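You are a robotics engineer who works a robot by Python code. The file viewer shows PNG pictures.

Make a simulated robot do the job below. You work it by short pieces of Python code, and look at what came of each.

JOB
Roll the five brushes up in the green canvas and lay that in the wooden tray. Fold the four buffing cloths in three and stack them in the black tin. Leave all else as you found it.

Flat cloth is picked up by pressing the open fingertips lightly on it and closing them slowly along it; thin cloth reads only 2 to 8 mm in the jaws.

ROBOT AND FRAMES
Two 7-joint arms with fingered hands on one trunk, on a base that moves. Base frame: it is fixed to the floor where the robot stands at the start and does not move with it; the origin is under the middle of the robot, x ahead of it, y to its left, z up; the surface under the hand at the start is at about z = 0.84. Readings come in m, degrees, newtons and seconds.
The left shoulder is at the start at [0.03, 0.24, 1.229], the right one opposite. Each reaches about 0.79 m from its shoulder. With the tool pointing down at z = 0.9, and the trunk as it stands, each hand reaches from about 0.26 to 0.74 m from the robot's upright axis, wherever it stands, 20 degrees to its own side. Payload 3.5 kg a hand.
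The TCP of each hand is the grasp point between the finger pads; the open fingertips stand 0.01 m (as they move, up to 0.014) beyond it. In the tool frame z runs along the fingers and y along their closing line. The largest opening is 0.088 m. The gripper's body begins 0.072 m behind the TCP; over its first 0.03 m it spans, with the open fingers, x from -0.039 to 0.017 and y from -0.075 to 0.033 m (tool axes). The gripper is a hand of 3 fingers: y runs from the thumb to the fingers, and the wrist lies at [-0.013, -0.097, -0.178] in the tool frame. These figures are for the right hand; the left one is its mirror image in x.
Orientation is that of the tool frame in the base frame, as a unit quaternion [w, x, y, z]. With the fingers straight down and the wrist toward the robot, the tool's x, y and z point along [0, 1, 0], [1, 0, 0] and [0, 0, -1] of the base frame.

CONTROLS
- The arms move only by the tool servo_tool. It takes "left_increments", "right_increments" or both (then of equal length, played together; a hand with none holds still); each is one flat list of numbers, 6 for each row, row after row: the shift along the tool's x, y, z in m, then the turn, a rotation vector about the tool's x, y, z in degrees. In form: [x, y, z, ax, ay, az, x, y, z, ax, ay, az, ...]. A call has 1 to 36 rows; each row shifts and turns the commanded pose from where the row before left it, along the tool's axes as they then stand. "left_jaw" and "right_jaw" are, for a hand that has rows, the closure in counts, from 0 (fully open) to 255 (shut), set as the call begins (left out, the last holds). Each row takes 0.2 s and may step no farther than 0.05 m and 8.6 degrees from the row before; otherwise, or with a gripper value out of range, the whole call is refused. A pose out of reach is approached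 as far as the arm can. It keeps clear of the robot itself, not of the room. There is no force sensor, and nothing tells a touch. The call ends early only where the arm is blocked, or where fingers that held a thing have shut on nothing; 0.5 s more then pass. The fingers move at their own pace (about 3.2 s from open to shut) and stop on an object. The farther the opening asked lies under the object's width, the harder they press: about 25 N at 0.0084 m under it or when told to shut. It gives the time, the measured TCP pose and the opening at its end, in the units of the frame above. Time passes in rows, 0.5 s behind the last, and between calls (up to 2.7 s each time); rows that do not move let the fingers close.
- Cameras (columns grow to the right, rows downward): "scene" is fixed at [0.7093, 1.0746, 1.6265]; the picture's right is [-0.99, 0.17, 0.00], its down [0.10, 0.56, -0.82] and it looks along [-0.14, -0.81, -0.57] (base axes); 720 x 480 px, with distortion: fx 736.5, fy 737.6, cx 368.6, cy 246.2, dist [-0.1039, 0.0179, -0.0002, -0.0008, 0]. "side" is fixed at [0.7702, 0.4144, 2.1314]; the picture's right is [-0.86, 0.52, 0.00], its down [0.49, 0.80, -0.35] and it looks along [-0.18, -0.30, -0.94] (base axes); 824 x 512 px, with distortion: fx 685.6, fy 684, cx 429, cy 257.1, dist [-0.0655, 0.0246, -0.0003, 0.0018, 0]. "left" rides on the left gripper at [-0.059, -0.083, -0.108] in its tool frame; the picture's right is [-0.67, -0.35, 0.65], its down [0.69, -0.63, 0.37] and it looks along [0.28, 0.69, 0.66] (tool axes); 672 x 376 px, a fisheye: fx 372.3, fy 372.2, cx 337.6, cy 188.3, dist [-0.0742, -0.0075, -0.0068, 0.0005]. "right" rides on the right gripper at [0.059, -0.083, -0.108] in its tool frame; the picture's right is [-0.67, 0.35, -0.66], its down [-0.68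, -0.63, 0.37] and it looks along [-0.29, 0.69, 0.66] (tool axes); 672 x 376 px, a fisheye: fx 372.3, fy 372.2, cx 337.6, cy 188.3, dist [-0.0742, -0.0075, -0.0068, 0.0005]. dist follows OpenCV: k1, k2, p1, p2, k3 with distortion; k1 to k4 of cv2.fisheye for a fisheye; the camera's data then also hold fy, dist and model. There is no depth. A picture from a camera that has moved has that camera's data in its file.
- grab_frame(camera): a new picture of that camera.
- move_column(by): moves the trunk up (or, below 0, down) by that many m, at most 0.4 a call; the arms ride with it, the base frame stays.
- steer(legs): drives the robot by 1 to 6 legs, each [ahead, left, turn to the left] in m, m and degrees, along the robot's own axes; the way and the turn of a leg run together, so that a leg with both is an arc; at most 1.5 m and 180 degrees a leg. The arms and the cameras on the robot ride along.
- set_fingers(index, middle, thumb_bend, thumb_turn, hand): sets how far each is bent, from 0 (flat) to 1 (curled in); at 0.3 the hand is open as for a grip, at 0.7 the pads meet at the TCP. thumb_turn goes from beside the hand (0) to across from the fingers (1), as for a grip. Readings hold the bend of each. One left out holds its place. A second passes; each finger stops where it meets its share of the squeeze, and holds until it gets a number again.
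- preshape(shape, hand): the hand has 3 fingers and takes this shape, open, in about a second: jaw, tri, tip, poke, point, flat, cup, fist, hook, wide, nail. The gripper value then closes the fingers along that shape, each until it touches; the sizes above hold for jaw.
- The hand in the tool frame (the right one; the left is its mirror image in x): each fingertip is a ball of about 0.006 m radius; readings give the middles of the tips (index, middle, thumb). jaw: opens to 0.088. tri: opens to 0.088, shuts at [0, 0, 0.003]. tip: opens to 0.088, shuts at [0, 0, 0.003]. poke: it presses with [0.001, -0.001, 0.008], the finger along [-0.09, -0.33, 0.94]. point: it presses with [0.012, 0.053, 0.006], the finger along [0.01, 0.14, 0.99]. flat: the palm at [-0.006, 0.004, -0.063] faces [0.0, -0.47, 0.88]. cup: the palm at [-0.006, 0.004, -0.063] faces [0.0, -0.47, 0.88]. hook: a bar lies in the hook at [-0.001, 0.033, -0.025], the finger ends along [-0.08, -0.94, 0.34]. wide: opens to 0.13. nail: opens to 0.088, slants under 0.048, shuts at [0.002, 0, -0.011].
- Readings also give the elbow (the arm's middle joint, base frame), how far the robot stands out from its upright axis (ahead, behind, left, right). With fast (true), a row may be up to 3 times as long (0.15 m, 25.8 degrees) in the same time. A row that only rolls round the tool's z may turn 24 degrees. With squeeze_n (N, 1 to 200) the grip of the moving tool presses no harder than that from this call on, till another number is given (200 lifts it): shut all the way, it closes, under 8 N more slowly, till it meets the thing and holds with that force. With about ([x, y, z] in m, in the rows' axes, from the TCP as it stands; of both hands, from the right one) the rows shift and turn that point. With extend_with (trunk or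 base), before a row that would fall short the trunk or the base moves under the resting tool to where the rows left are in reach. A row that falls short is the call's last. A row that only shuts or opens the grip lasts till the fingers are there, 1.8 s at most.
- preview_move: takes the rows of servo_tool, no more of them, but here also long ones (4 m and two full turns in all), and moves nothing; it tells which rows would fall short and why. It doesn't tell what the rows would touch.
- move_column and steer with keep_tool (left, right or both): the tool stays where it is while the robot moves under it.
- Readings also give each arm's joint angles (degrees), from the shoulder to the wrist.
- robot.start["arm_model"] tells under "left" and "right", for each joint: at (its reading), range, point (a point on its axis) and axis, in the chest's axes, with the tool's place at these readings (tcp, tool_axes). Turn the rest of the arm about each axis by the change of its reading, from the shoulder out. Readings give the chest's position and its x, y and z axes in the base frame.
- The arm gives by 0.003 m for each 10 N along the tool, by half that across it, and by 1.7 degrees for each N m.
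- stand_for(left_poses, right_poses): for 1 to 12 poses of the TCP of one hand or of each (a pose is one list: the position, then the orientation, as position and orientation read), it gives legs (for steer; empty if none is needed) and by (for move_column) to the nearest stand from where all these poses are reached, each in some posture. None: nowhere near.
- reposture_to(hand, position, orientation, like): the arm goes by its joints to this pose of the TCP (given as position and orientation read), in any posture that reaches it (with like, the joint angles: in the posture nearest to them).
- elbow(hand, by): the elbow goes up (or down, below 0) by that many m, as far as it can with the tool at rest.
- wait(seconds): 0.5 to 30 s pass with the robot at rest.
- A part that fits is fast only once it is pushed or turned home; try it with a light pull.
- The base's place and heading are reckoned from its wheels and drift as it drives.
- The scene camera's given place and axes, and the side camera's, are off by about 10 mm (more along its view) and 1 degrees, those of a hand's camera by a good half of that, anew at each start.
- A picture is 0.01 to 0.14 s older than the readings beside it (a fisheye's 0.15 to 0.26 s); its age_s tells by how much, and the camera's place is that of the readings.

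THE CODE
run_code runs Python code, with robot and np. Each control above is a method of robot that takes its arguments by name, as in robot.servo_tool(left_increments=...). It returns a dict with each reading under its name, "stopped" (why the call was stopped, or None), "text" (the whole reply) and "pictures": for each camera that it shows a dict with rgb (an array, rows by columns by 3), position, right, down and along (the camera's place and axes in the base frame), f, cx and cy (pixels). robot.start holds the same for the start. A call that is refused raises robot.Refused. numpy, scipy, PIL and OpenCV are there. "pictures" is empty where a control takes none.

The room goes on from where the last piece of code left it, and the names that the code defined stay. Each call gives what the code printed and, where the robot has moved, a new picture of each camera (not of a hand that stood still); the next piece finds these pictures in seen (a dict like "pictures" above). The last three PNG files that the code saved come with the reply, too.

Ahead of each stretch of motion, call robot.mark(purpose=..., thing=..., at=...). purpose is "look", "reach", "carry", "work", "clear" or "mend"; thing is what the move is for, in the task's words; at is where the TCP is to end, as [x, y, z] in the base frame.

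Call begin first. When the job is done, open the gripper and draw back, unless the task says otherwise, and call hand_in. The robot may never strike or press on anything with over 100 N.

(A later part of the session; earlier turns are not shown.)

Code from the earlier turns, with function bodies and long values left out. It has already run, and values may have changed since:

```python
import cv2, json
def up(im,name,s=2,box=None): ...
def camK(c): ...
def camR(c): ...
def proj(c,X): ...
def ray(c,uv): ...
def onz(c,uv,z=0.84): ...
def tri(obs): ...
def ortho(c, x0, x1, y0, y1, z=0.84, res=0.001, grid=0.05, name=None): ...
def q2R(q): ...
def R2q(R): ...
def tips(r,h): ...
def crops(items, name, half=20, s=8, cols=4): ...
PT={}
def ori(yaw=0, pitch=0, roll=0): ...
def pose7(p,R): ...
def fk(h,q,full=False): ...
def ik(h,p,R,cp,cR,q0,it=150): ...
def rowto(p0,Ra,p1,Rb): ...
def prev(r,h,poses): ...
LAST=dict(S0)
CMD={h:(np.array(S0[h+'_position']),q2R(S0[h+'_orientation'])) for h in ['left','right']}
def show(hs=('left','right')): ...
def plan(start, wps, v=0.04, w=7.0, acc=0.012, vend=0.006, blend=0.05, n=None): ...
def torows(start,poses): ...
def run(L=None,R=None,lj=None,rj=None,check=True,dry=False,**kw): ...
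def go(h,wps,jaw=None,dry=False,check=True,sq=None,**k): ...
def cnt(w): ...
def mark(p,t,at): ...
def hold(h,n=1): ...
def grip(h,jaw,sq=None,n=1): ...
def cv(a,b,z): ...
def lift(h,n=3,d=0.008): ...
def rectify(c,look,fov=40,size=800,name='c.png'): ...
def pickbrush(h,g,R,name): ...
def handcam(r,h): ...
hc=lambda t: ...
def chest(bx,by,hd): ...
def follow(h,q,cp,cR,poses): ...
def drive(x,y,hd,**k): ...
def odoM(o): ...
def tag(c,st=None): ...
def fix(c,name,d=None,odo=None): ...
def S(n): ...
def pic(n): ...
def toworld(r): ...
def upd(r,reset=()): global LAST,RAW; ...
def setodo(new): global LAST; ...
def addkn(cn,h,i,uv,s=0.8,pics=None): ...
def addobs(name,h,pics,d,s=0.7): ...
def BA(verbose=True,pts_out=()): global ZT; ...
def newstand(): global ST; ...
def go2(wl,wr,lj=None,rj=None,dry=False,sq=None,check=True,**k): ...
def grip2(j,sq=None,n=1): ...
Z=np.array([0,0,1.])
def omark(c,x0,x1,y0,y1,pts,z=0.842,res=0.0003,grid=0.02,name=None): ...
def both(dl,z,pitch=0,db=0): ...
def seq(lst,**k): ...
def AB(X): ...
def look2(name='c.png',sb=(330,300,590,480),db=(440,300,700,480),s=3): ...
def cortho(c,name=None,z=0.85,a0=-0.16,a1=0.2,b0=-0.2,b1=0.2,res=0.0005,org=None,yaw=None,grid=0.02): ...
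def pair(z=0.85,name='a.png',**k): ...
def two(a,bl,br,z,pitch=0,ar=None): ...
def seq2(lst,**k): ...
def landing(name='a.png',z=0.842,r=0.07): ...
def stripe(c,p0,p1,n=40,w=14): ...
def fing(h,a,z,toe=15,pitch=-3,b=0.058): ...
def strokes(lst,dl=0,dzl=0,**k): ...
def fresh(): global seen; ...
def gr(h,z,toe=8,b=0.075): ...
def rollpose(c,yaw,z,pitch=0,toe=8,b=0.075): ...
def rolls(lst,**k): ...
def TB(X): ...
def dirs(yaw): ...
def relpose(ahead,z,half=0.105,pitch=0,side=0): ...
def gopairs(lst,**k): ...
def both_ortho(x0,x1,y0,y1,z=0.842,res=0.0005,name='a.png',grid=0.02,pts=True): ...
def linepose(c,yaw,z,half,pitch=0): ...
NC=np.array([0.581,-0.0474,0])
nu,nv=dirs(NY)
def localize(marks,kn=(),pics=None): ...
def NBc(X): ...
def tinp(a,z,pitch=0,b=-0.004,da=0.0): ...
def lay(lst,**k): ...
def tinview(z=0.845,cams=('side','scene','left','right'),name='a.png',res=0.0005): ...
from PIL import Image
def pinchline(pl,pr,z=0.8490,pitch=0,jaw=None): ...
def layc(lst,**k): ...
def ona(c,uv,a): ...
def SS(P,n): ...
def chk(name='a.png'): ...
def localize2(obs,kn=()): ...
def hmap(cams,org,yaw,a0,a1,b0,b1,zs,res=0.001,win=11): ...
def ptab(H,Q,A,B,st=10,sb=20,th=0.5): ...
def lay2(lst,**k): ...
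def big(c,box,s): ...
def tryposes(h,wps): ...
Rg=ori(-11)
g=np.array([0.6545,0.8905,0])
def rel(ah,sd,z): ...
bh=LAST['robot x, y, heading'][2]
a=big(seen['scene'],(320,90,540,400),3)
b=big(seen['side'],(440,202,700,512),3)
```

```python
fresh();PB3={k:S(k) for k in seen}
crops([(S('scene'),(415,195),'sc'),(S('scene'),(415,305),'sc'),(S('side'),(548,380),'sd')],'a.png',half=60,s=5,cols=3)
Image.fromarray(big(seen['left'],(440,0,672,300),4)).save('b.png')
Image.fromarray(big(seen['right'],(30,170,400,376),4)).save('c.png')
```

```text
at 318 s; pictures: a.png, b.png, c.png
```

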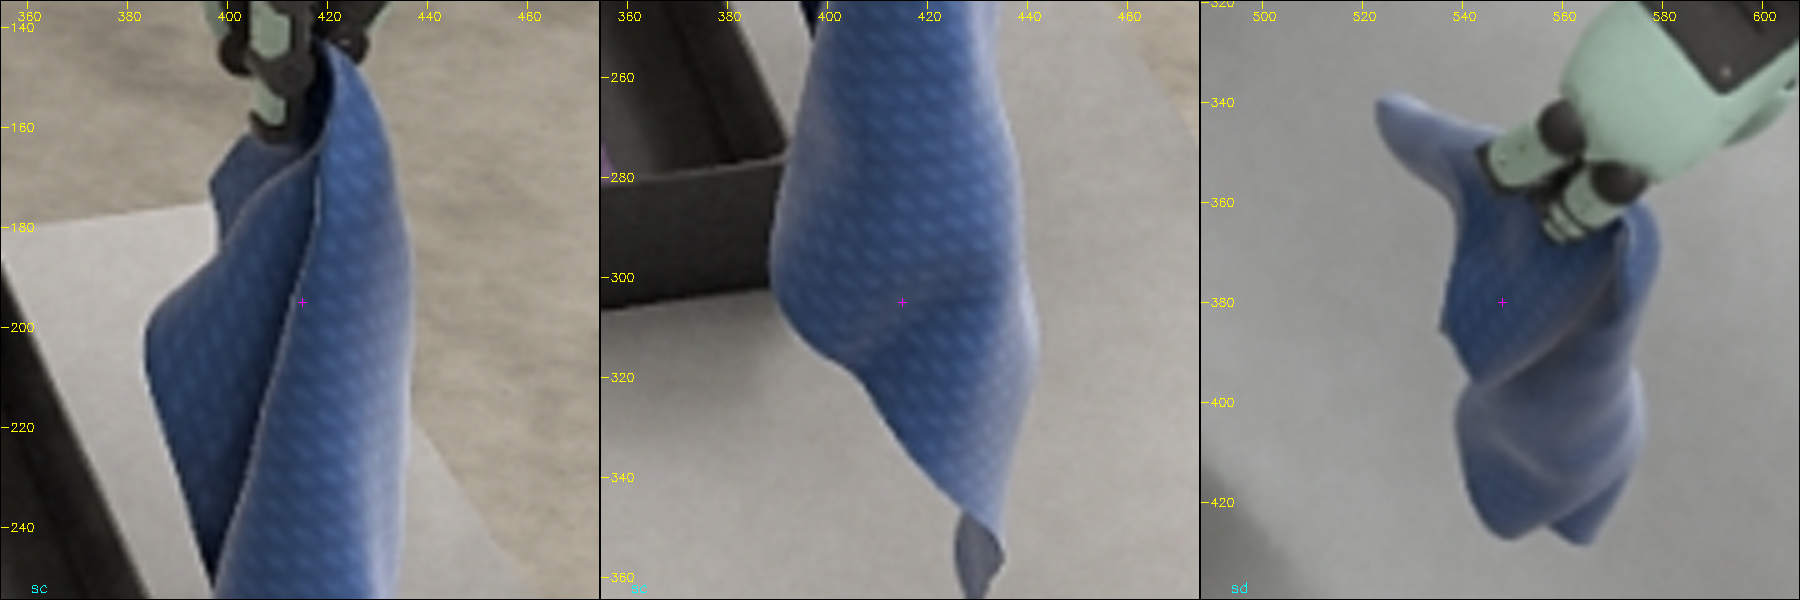

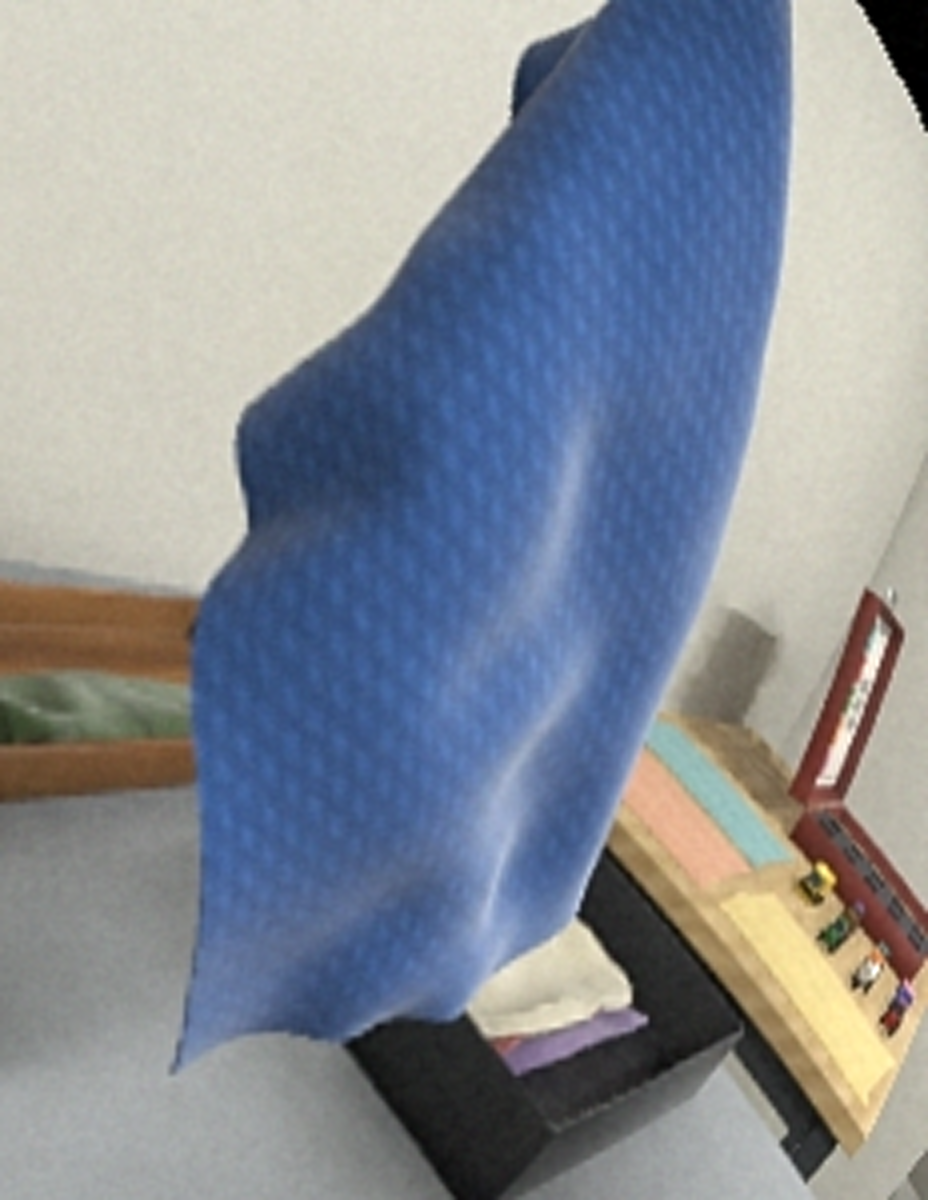

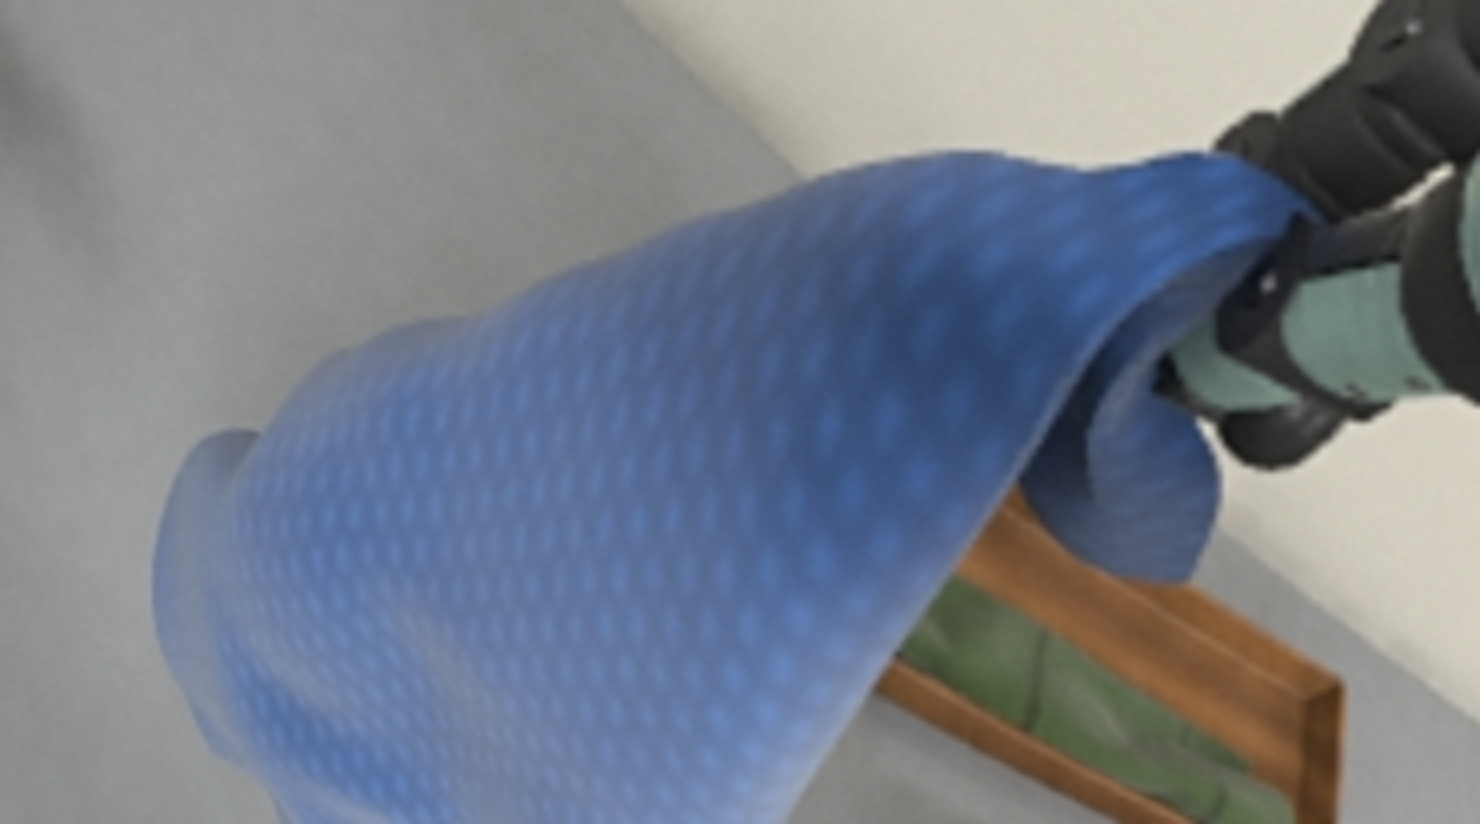

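```python
its=[]
for h in ['left','right']:
    for cn in('scene','side'):
        c=S(cn);tp=proj(c,tips(LAST,h));its.append((c,tp.mean(0),cn+' '+h,tp))
c=S('left');Xp=NC-0.0494*nu+0.131*nv;Xp[2]=0.8593;PT['pnl']=Xp.copy();Xq=NC-0.0451*nu-0.1178*nv;Xq[2]=0.8702;PT['pnr']=Xq.copy()
its.append((c,proj(c,Xq)[0],'pnr',proj(c,np.array([Xp,Xq]))))
c=S('right');its.append((c,proj(c,PT['tab_fr'])[0],'tab_fr'))
crops(its,'a.png',half=40,s=6,cols=3)
crops([(S('scene'),(430,358),'sc'),(S('left'),(488,260),'L'),(S('side'),(560,425),'sd')],'b.png',half=24,s=10,cols=3)
```

```text
at 318 s; pictures: a.png, b.png
```

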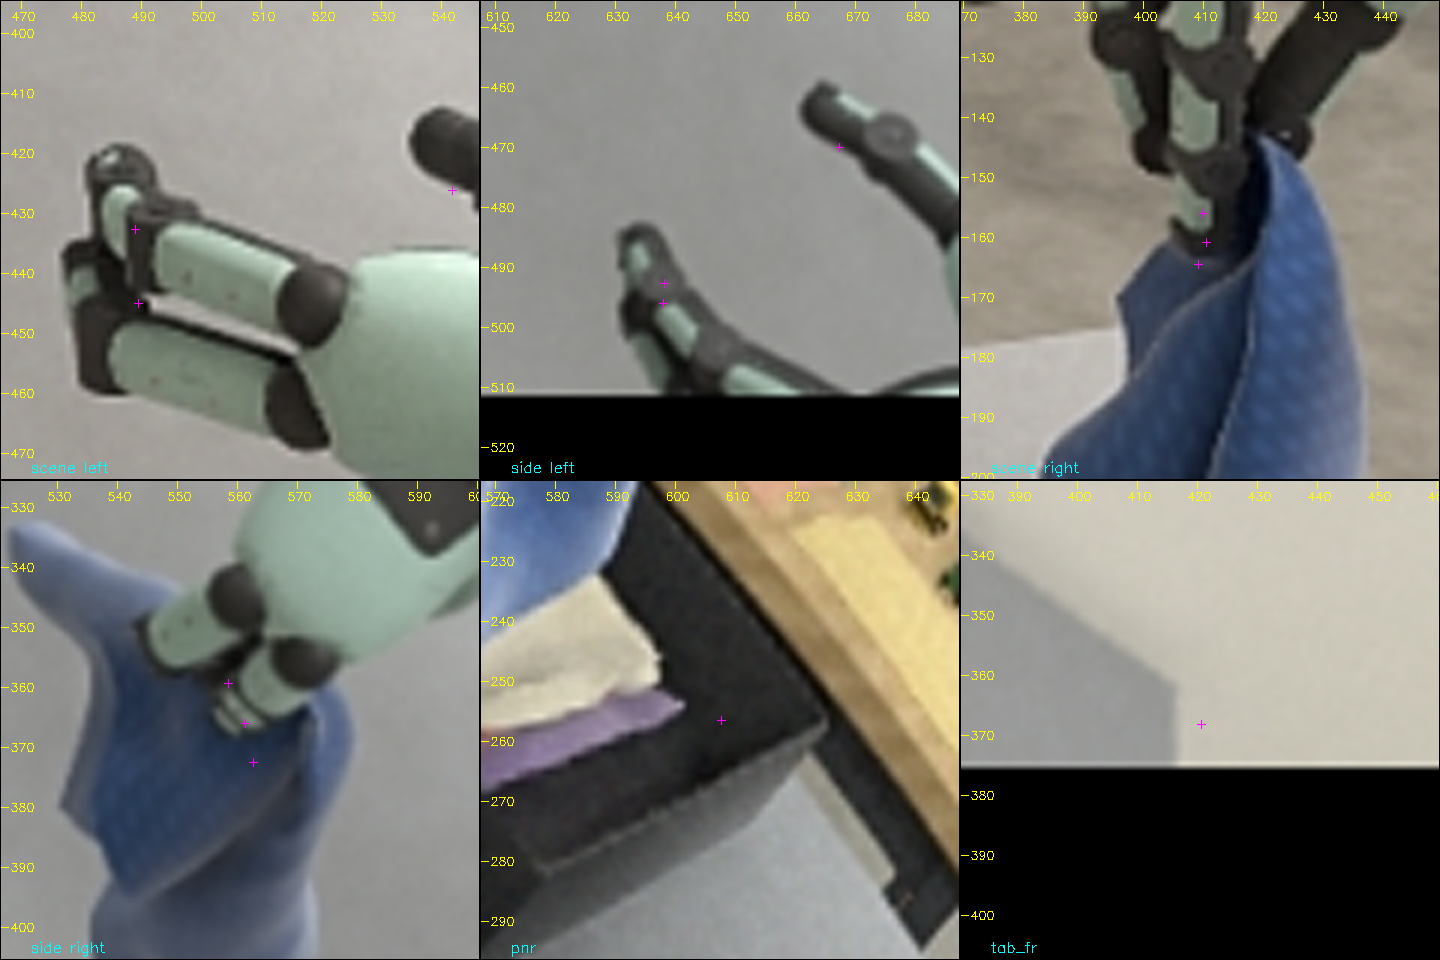

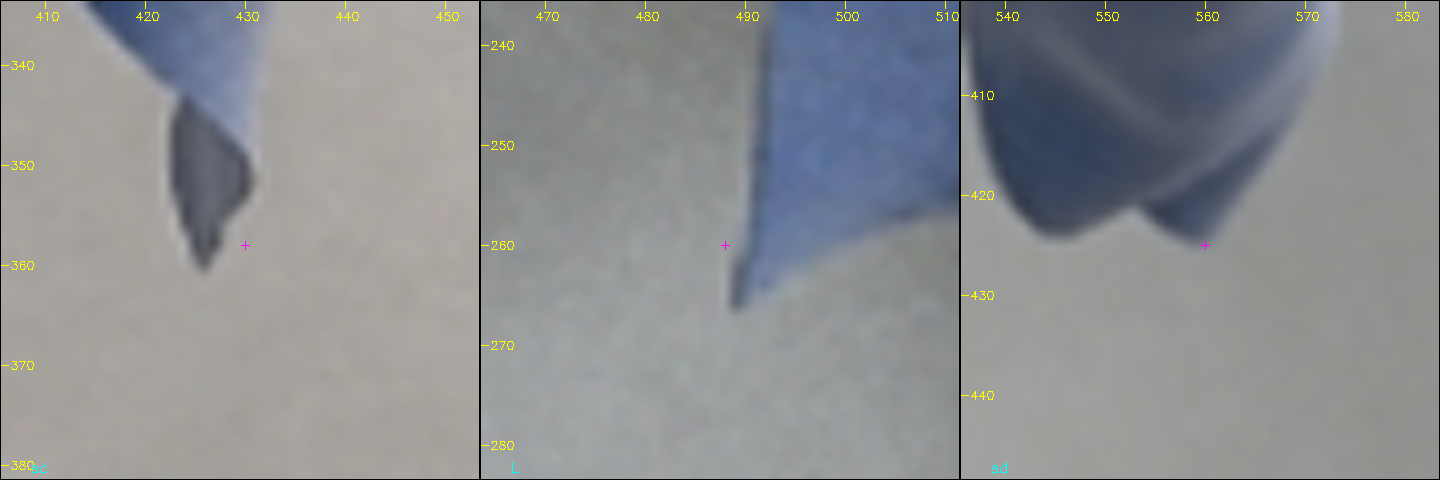

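```python
fresh()
localize(marks=[('right',PT['tab_fr'],(416.5,362)),('left',PT['pnr'],(601.5,254))],kn=[('side','left',2,(664,464)),('side','left',0,(634,487)),('scene','left',2,(540.5,418)),('scene','left',0,(487,424))])
show();PB3={k:S(k) for k in seen}
crops([(S('scene'),(430,358),'sc'),(S('left'),(488,260),'L'),(S('side'),(560,425),'sd')],'b.png',half=24,s=10,cols=3)
```

```text
res [ 0.9 -0.8  1.9 -0.7  0.  -0.4  0.6 -1.7 -1.2  0.9  0.1  0.6] base [-0.0166, 0.3088, 4.28] -> [-0.0217, 0.3042, 3.46]
t 315.5 stopped None base [-0.0217, 0.3042, 3.46] chest [-0.0296, 0.3098, 1.2297]
left [0.4434 0.5559 1.0197] err [ 0.0049 -0.0072  0.    ] ang 0.0 w 0.0489 bend [0.47, 0.48, 0.49, 1.0] q [12.5, 34.0, 5.7, 105.8, 102.1, -70.6, 49.4] elb [0.064, 0.722, 0.988]
   tips [[0.474, 0.5529, 1.0232], [0.4739, 0.5586, 1.0098], [0.4123, 0.5516, 1.0186]]
right [0.5178 0.3404 1.2453] err [-0.0033 -0.0022  0.    ] ang 0.0 w 0.0 bend [0.7, 0.72, 0.32, 1.0] q [81.0, 14.7, -27.9, 95.1, 77.9, -146.4, 107.9] elb [0.338, 0.113, 1.196]
   tips [[0.5212, 0.3467, 1.2413], [0.5161, 0.3293, 1.2427], [0.5178, 0.3386, 1.2414]]
at 321 s; pictures: b.png
```

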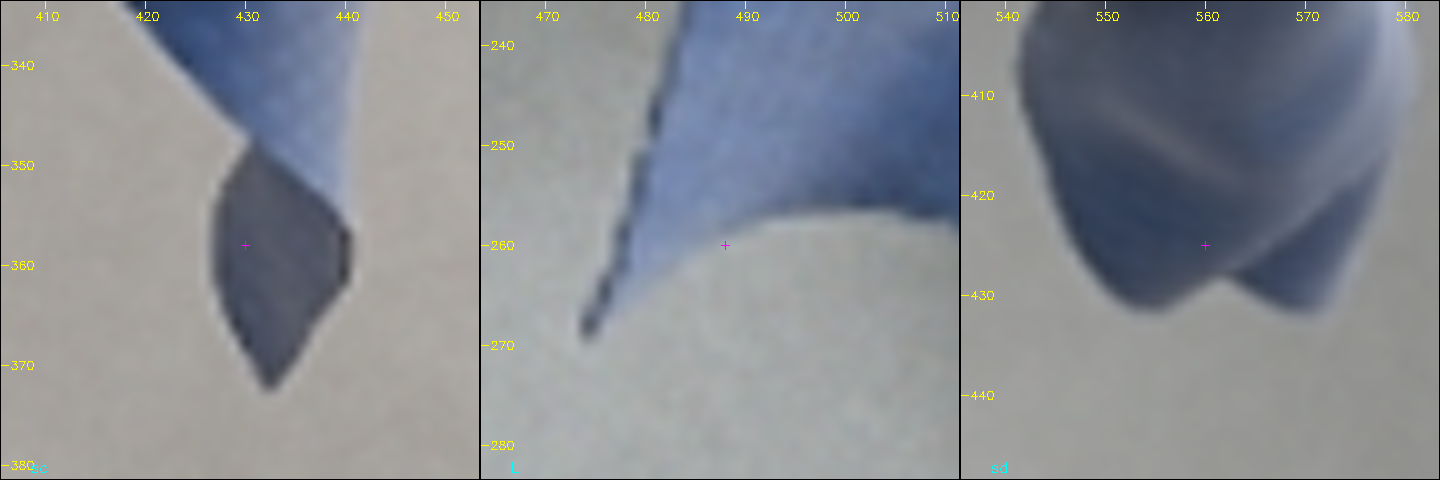

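```python
upd(robot.wait(seconds=6));fresh();PB3={k:S(k) for k in seen}
crops([(S('scene'),(415,195),'sc'),(S('scene'),(415,315),'sc'),(S('side'),(548,380),'sd')],'a.png',half=60,s=5,cols=3)
crops([(S('scene'),(430,358),'sc'),(S('left'),(488,260),'L'),(S('side'),(560,425),'sd')],'b.png',half=24,s=10,cols=3)
```

```text
at 327 s; pictures: scene, side, a.png, b.png
```

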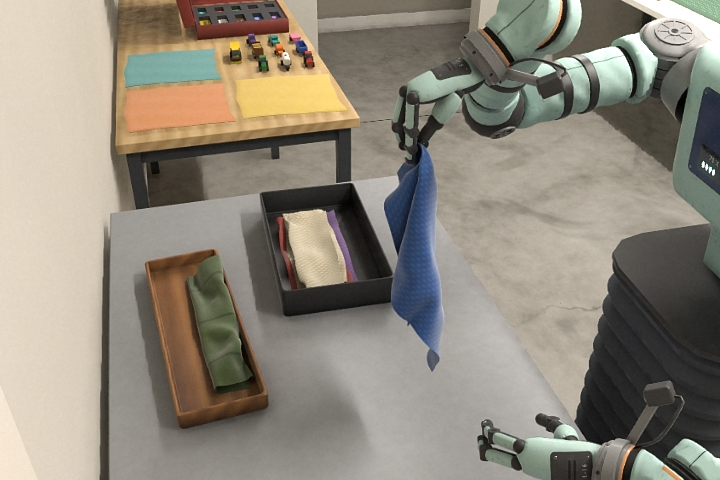

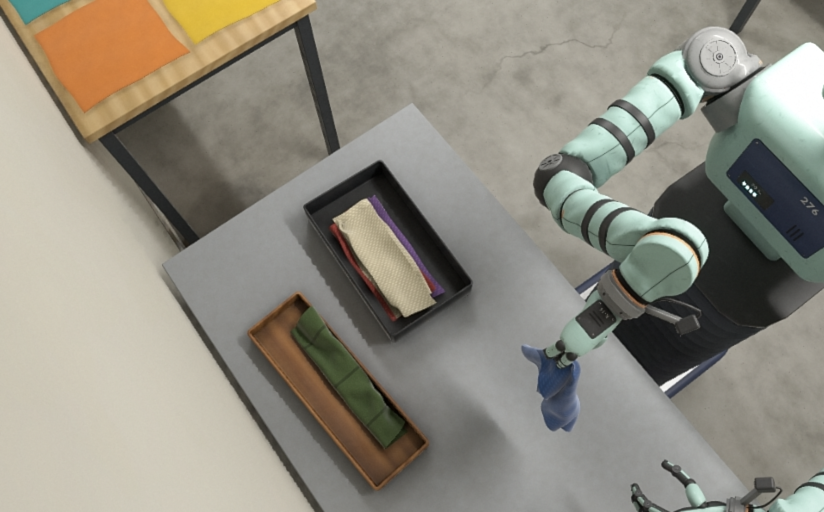

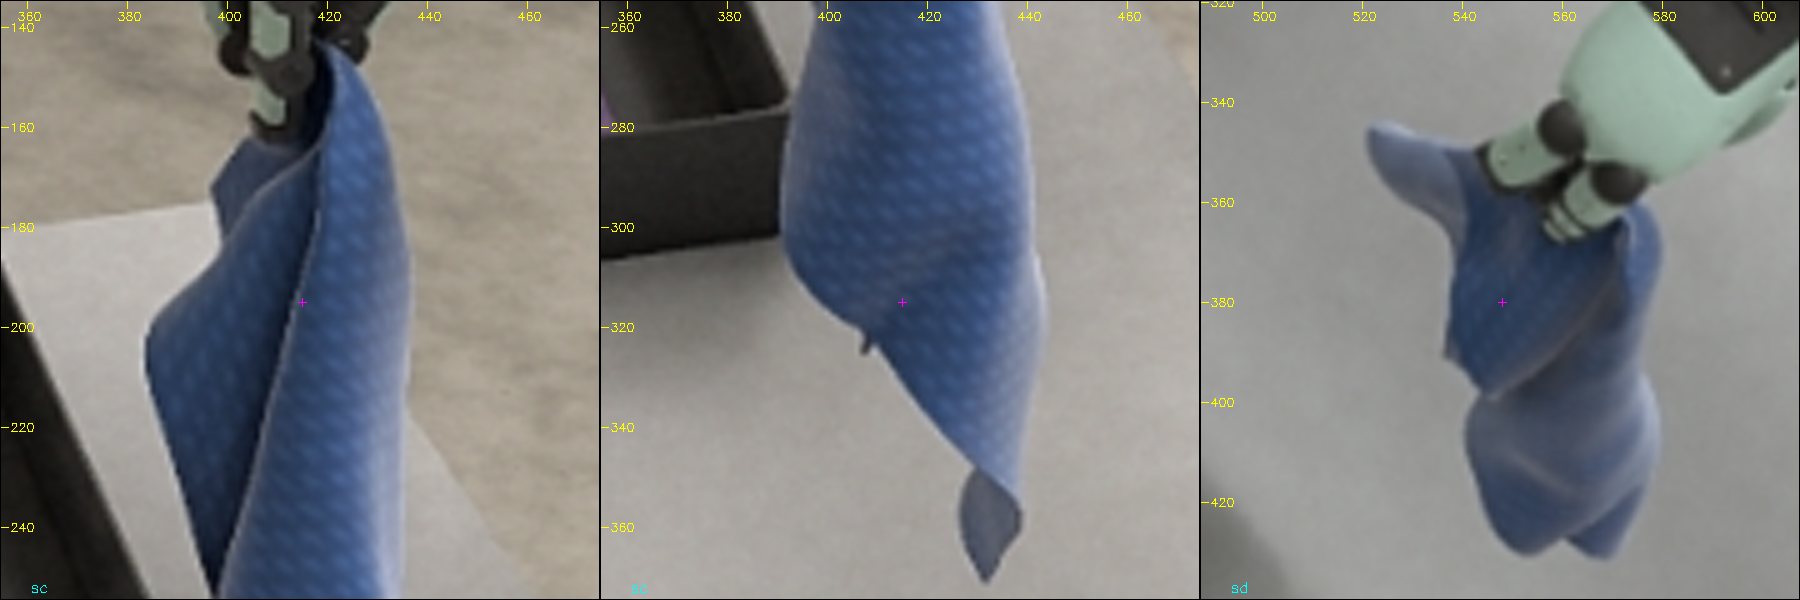

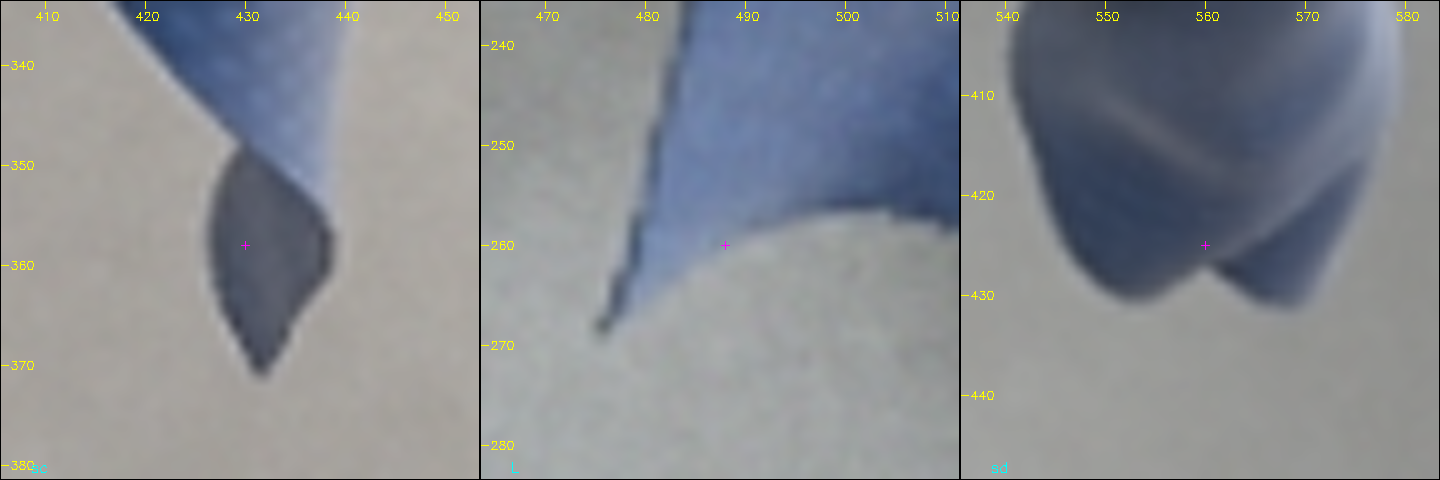

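```python
fresh();PB3={k:S(k) for k in seen};L_,R_,Sc,Sd=[PB3[k] for k in('left','right','scene','side')]
Xc,e=tri([(L_,(475.5,269.5)),(Sc,(431.7,371.3))]);print('C',Xc.round(4),np.round(e,4),proj(Sd,Xc),np.linalg.norm(Xc-LAST['right_position']))
for nm,a,b in [('peek',(407.5,325.5),(536.5,391)),('flap',(384,204),(546,399)),('lobe',(397,172),(521,346)),('bulge',(392,300),(548,428)),('b2',(438,356),(568,431))]:
    X,e=tri([(Sc,a),(Sd,b)]);print(nm,X.round(4),np.round(e,4),proj(L_,X).round(0),proj(R_,X).round(0),np.linalg.norm(X-LAST['right_position']).round(3))
def virt(c,pos,look,f=900,w=700,h=900,up_=(0,0,1)):
    d=np.array(look)-c['position'];d/=np.linalg.norm(d);r=np.cross(d,up_);r/=np.linalg.norm(r);dn=np.cross(d,r)
    U,V=np.meshgrid(np.arange(w)-w/2,np.arange(h)-h/2);X=c['position']+(d+U.reshape(-1,1)/f*r+V.reshape(-1,1)/f*dn)*0.3
    uv=proj(c,X).reshape(h,w,2).astype(np.float32);return cv2.remap(np.ascontiguousarray(c['rgb']),uv[...,0],uv[...,1],cv2.INTER_CUBIC)
Image.fromarray(np.hstack([virt(L_,None,[0.52,0.35,1.06],f=900),virt(Sc,None,[0.52,0.35,1.08],f=2700)])).save('a.png')
```

```text
C [0.4899 0.3901 0.9497] [0.0007 0.0007] [[558.5612 409.0971]] 0.3009707606421504
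peek [0.5148 0.3469 0.9964] [0.0002 0.0002] [[519. 211.]] [[128. 358.]] 0.249
flap [0.5562 0.3746 1.2026] [0.0003 0.0003] [[572. -13.]] [[248. 196.]] 0.067
lobe [0.533 0.295 1.196] [0.0088 0.0088] [[621.  41.]] [[332. 329.]] 0.069
bulge [0.552  0.4078 1.0915] [0.001 0.001] [[506.  83.]] [[128. 244.]] 0.171
b2 [0.5039 0.4292 1.0134] [0.0079 0.0079] [[477. 199.]] [[ 60. 294.]] 0.249
at 327 s; pictures: a.png
```

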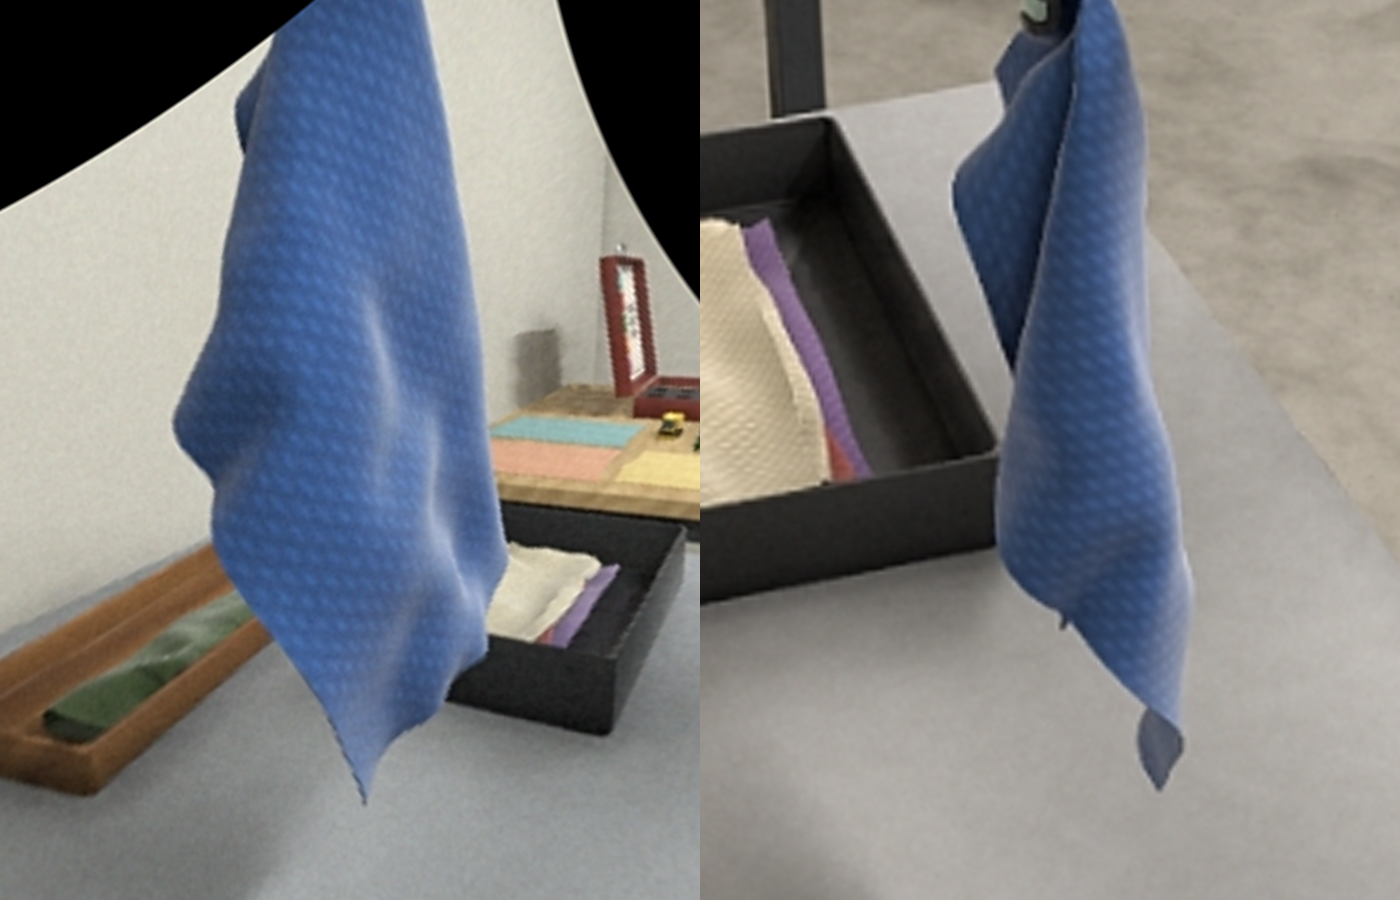

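```python
bh=LAST['robot x, y, heading'][2]
def prev(**k):
    a={h+'_increments':torows(CMD[h],w) for h,w in k.items()};return robot.preview_move(**a)['text']
for th,ah,sd,z,p in [(140,0.44,0.02,1.27,5),(150,0.44,0.02,1.27,0),(165,0.43,0.0,1.27,0),(175,0.43,-0.02,1.27,0),(175,0.45,-0.02,1.27,-15)]:
    w=[(CMD['right'][0]+(rel(ah,sd,z)-CMD['right'][0])*t,ori(bh+th*t,15+(p-15)*t)) for t in np.linspace(0,1,9)[1:]]
    print(th,prev(right=w)[:300].split('\nright fingertips')[0])
for yw_ in (-40,-25,-10):
    w=[(rel(0.46,0.15,0.98),ori(bh+yw_,0,-90)),(rel(0.43,-0.04,0.985),ori(bh+yw_,0,-90))]
    print(yw_,prev(left=w)[:300].split('\nleft fingertips')[0])
print(robot.start['arm_model']['right'])
```

```text
140 right hand would fall short: row 8 (row 8: joint 5 at its end (1 is at the shoulder); short by 0.011 m and 14.0 degrees; another posture of the arm reaches the last pose; with extend_with the robot looks for a place from which the rows are in reach)
150 right hand would fall short: row 7, 8 (row 7: joint 5 at its end (1 is at the shoulder); short by 0.003 m and 5.0 degrees; another posture of the arm reaches the last pose; with extend_with the robot looks for a place from which the rows are in reach)
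165 right hand would fall short: row 7, 8 (row 7: joint 5 at its end (1 is at the shoulder); short by 0.014 m and 20.0 degrees; another posture of the arm reaches the last pose; with extend_with the robot looks for a place from which the rows are in reach)
175 right hand would fall short: row 6, 7, 8 (row 6: joint 5 at its end (1 is at the shoulder); short by 0.007 m and 9.0 degrees; another posture of the arm reaches the last pose; with extend_with the robot looks for a place from which the rows are in reach)
175 right hand would fall short: row 6, 7, 8 (row 6: joint 5 at its end (1 is at the shoulder); short by 0.005 m and 7.0 degrees; another posture of the arm reaches the last pose; with extend_with the robot looks for a place from which the rows are in reach)
-40 every row is in reach
-25 every row is in reach
-10 every row is in reach
{'at': [23.77, -7.42, -11.01, 118.67, 32.32, -128.93, 57.82], 'range': [[-66.0, 170.0], [-23.0, 147.0], [-147.0, 147.0], [2.0, 144.0], [-164.0, 164.0], [-164.0, 164.0], [-172.0, 172.0]], 'point': [[0.0379, -0.1747, 0.0009], [0.046, -0.2416, 0.0024], [0.0792, -0.2277, -0.0805], [0.1818, -0.1867, -0.2623], [0.2564, -0.1609, -0.2078], [0.3697, -0.1234, -0.0544], [0.4055, -0.1234, -0.0962]], 'axis': [[-0.0004, -0.9557, 0.2942], [-0.9145, -0.1187, -0.3867], [0.3679, 0.1532, -0.9171], [0.3396, -0.9403, -0.0209], [0.583, 0.193, 0.7892], [0.8818, -0.4619, 0.0953], [0.6498, 0.0007, -0.7601]], 'slides': [False, False, False, False, False, False, False], 'tcp': [0.4774, -0.1105, -0.2259], 'tool_axes': [[0.0006, 1.0, 0.0014], [0.9981, -0.0007, 0.0614], [0.0614, 0.0014, -0.9981]]}
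at 327 s; pictures: scene, side
```

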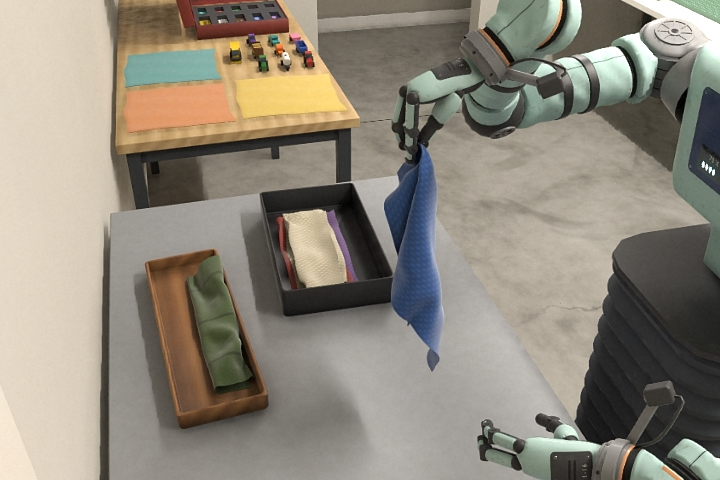

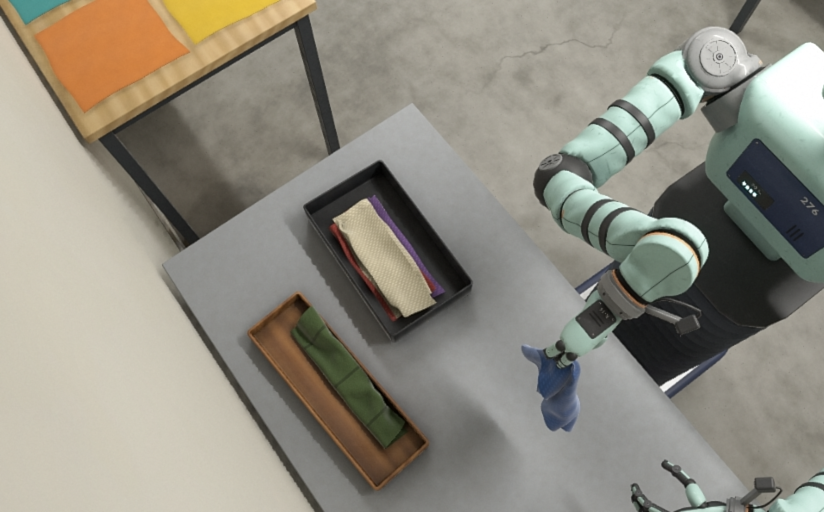

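```python
def ok(**k):
    t=prev(**k);return 'every row is in reach' in t,t
res_=[]
for th in (135,150,165,-120,-145):
  for ah,sd,z in [(0.44,0.0,1.25),(0.44,-0.12,1.25),(0.50,-0.12,1.25),(0.50,0.0,1.25),(0.48,-0.24,1.25)]:
    for p,ro in [(0,0),(20,0),(-20,0),(0,25),(0,-25)]:
        w=[(CMD['right'][0]+(rel(ah,sd,z)-CMD['right'][0])*t,ori(bh+th*t,15+(p-15)*t,ro*t)) for t in np.linspace(0,1,9)[1:]]
        o,t=ok(right=w)
        if o: res_.append((th,ah,sd,p,ro))
print(res_)
```

```text
[(135, 0.44, 0.0, -20, 0), (135, 0.44, 0.0, 0, -25), (135, 0.44, -0.12, 0, -25), (135, 0.5, -0.12, 0, -25), (135, 0.5, 0.0, -20, 0), (135, 0.5, 0.0, 0, -25), (150, 0.44, 0.0, 0, -25), (150, 0.5, 0.0, 0, -25)]
at 327 s; pictures: scene, side
```

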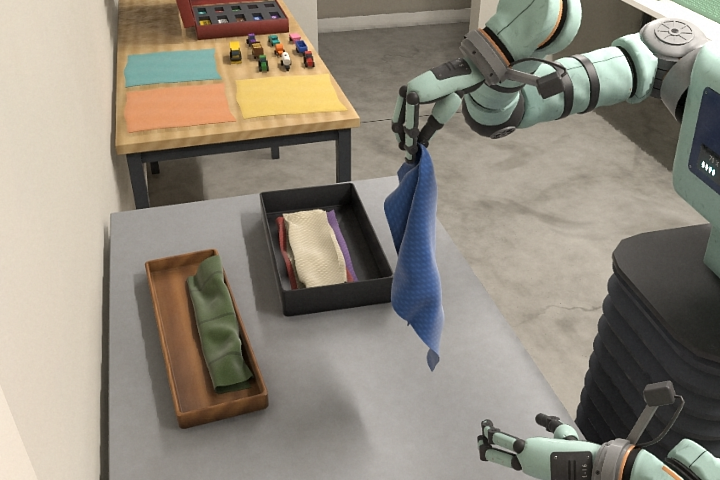

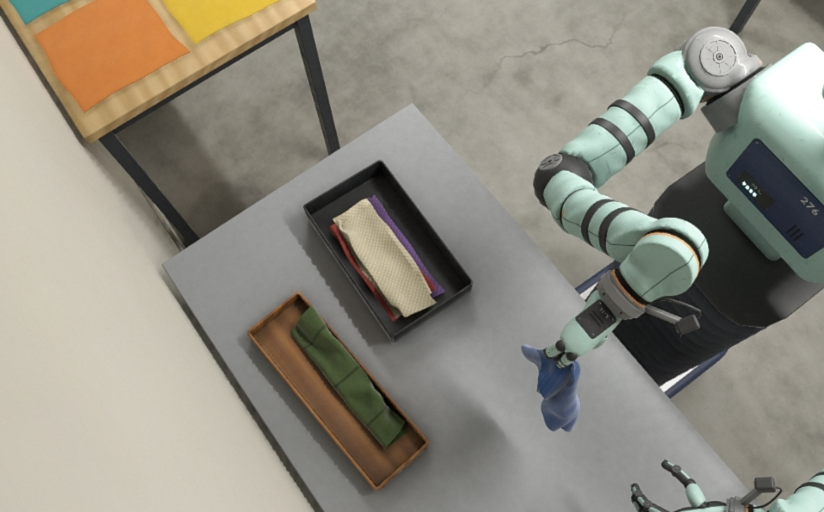

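```python
for ah,sd,z in [(0.47,0.04,1.27),(0.47,0.02,1.26),(0.48,0.0,1.25)]:
    wr=[(CMD['right'][0]+(rel(ah,sd,z)-CMD['right'][0])*t,ori(bh+150*t,15*(1-t),-25*t)) for t in np.linspace(0,1,7)[1:]]
    wl=[(rel(0.49,0.17,0.99),ori(bh-15,0,-88))]
    n=26;Lp=plan(CMD['left'],wl,n=n);Rp=plan(CMD['right'],wr,n=n,v=0.03,acc=0.005,vend=0.003,blend=0.0001)
    o,t=ok(left=Lp,right=Rp);print(ah,sd,z,o,t[:200])
    if o: break
rows=np.array(torows(CMD['right'],Rp)).reshape(-1,6);print(np.linalg.norm(rows[:,3:],axis=1).round(1))
if o:
    mark('reach','blue buffing cloth',wl[0][0])
    run(L=Lp,R=Rp);show()
```

```text
0.47 0.04 1.27 True every row is in reach
left fingertips at the last pose, as now bent (base frame): [[0.492, 0.536, 0.995], [0.491, 0.537, 0.981], [0.429, 0.547, 0.99]]
right fingertips at the last pose, as now bent (b
[1.3 2.5 3.7 4.8 6.  7.  7.1 7.1 7.1 7.  7.1 7.1 7.1 7.  7.1 7.1 7.  7.1 7.1 7.1 7.  6.  4.8 3.7 2.5 1.3]
t 332.4 stopped None base [-0.0217, 0.3042, 3.46] chest [-0.0287, 0.3099, 1.2292]
left [0.4581 0.5035 0.9896] err [ 0.943   0.0575 -0.4   ] ang 0.2 w 0.0489 bend [0.47, 0.48, 0.49, 1.0] q [20.5, 22.9, 2.8, 80.0, 130.7, -81.4, 31.0] elb [0.111, 0.667, 0.972]
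   tips [[0.4872, 0.4944, 0.9948], [0.4874, 0.4943, 0.9802], [0.4269, 0.5072, 0.9895]]
right [0.4452 0.3724 1.2702] err [ 0.1408 -0.0924  0.2   ] ang 0.2 w 0.0 bend [0.7, 0.72, 0.7, 1.0] q [91.0, 17.1, -20.1, 62.5, 156.5, -142.7, -29.9] elb [0.342, 0.115, 1.256]
   tips [[0.4412, 0.3705, 1.2633], [0.4514, 0.3807, 1.2715], [0.4468, 0.3744, 1.2697]]
at 332 s; pictures: scene, right, left, side
```

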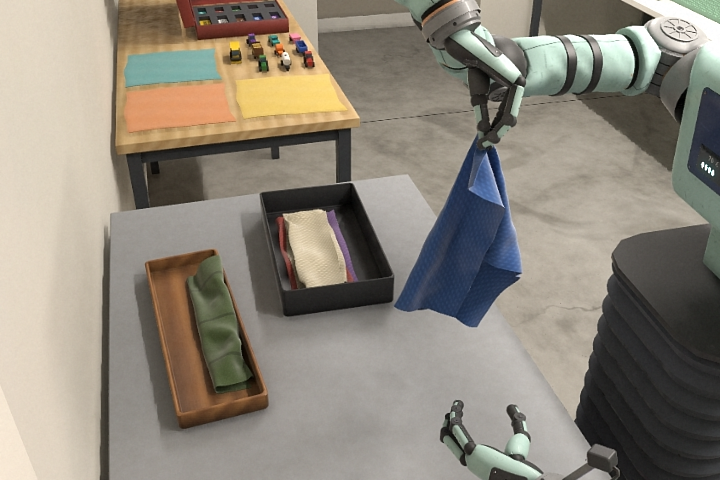

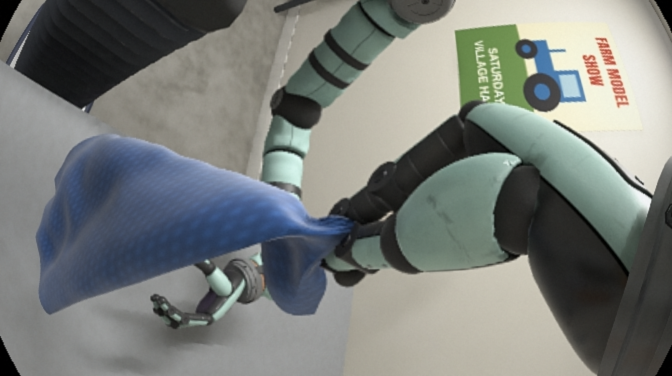

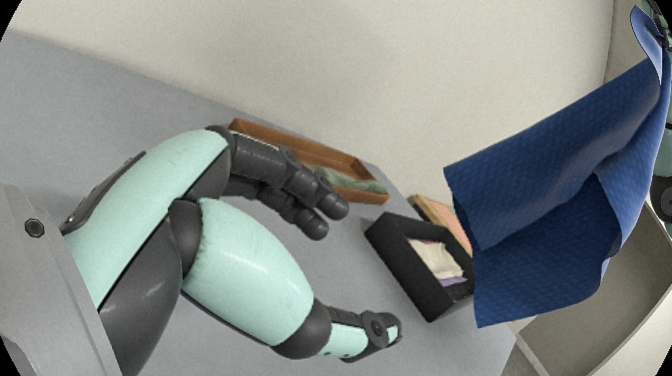

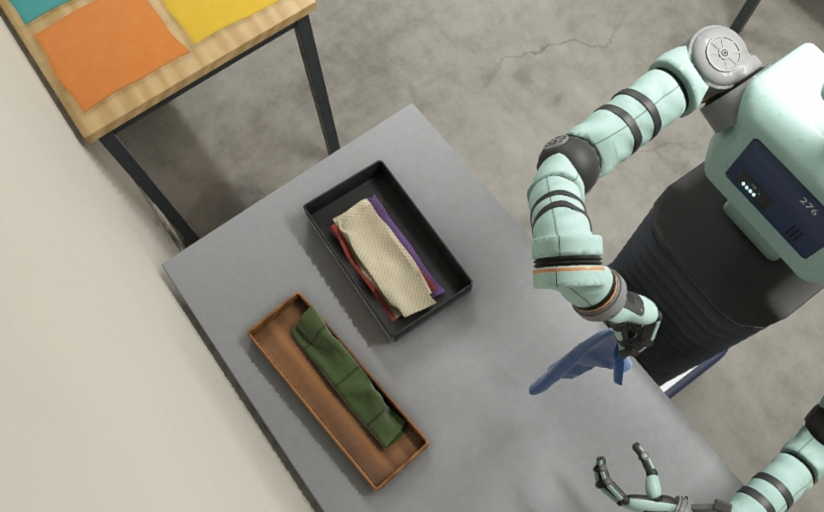

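```python
upd(robot.wait(seconds=6));fresh();PB4={k:S(k) for k in seen};L_,R_,Sc,Sd=[PB4[k] for k in('left','right','scene','side')]
crops([(Sc,(462,235),'sc'),(Sd,(590,360),'sd')],'a.png',half=110,s=4,cols=2)
Image.fromarray(np.hstack([virt(L_,None,[0.47,0.34,1.09],f=600,w=800),virt(R_,None,[0.47,0.34,1.09],f=700,w=800,up_=(1,0,0))])).save('b.png')
```

```text
at 339 s; pictures: scene, side, a.png, b.png
```

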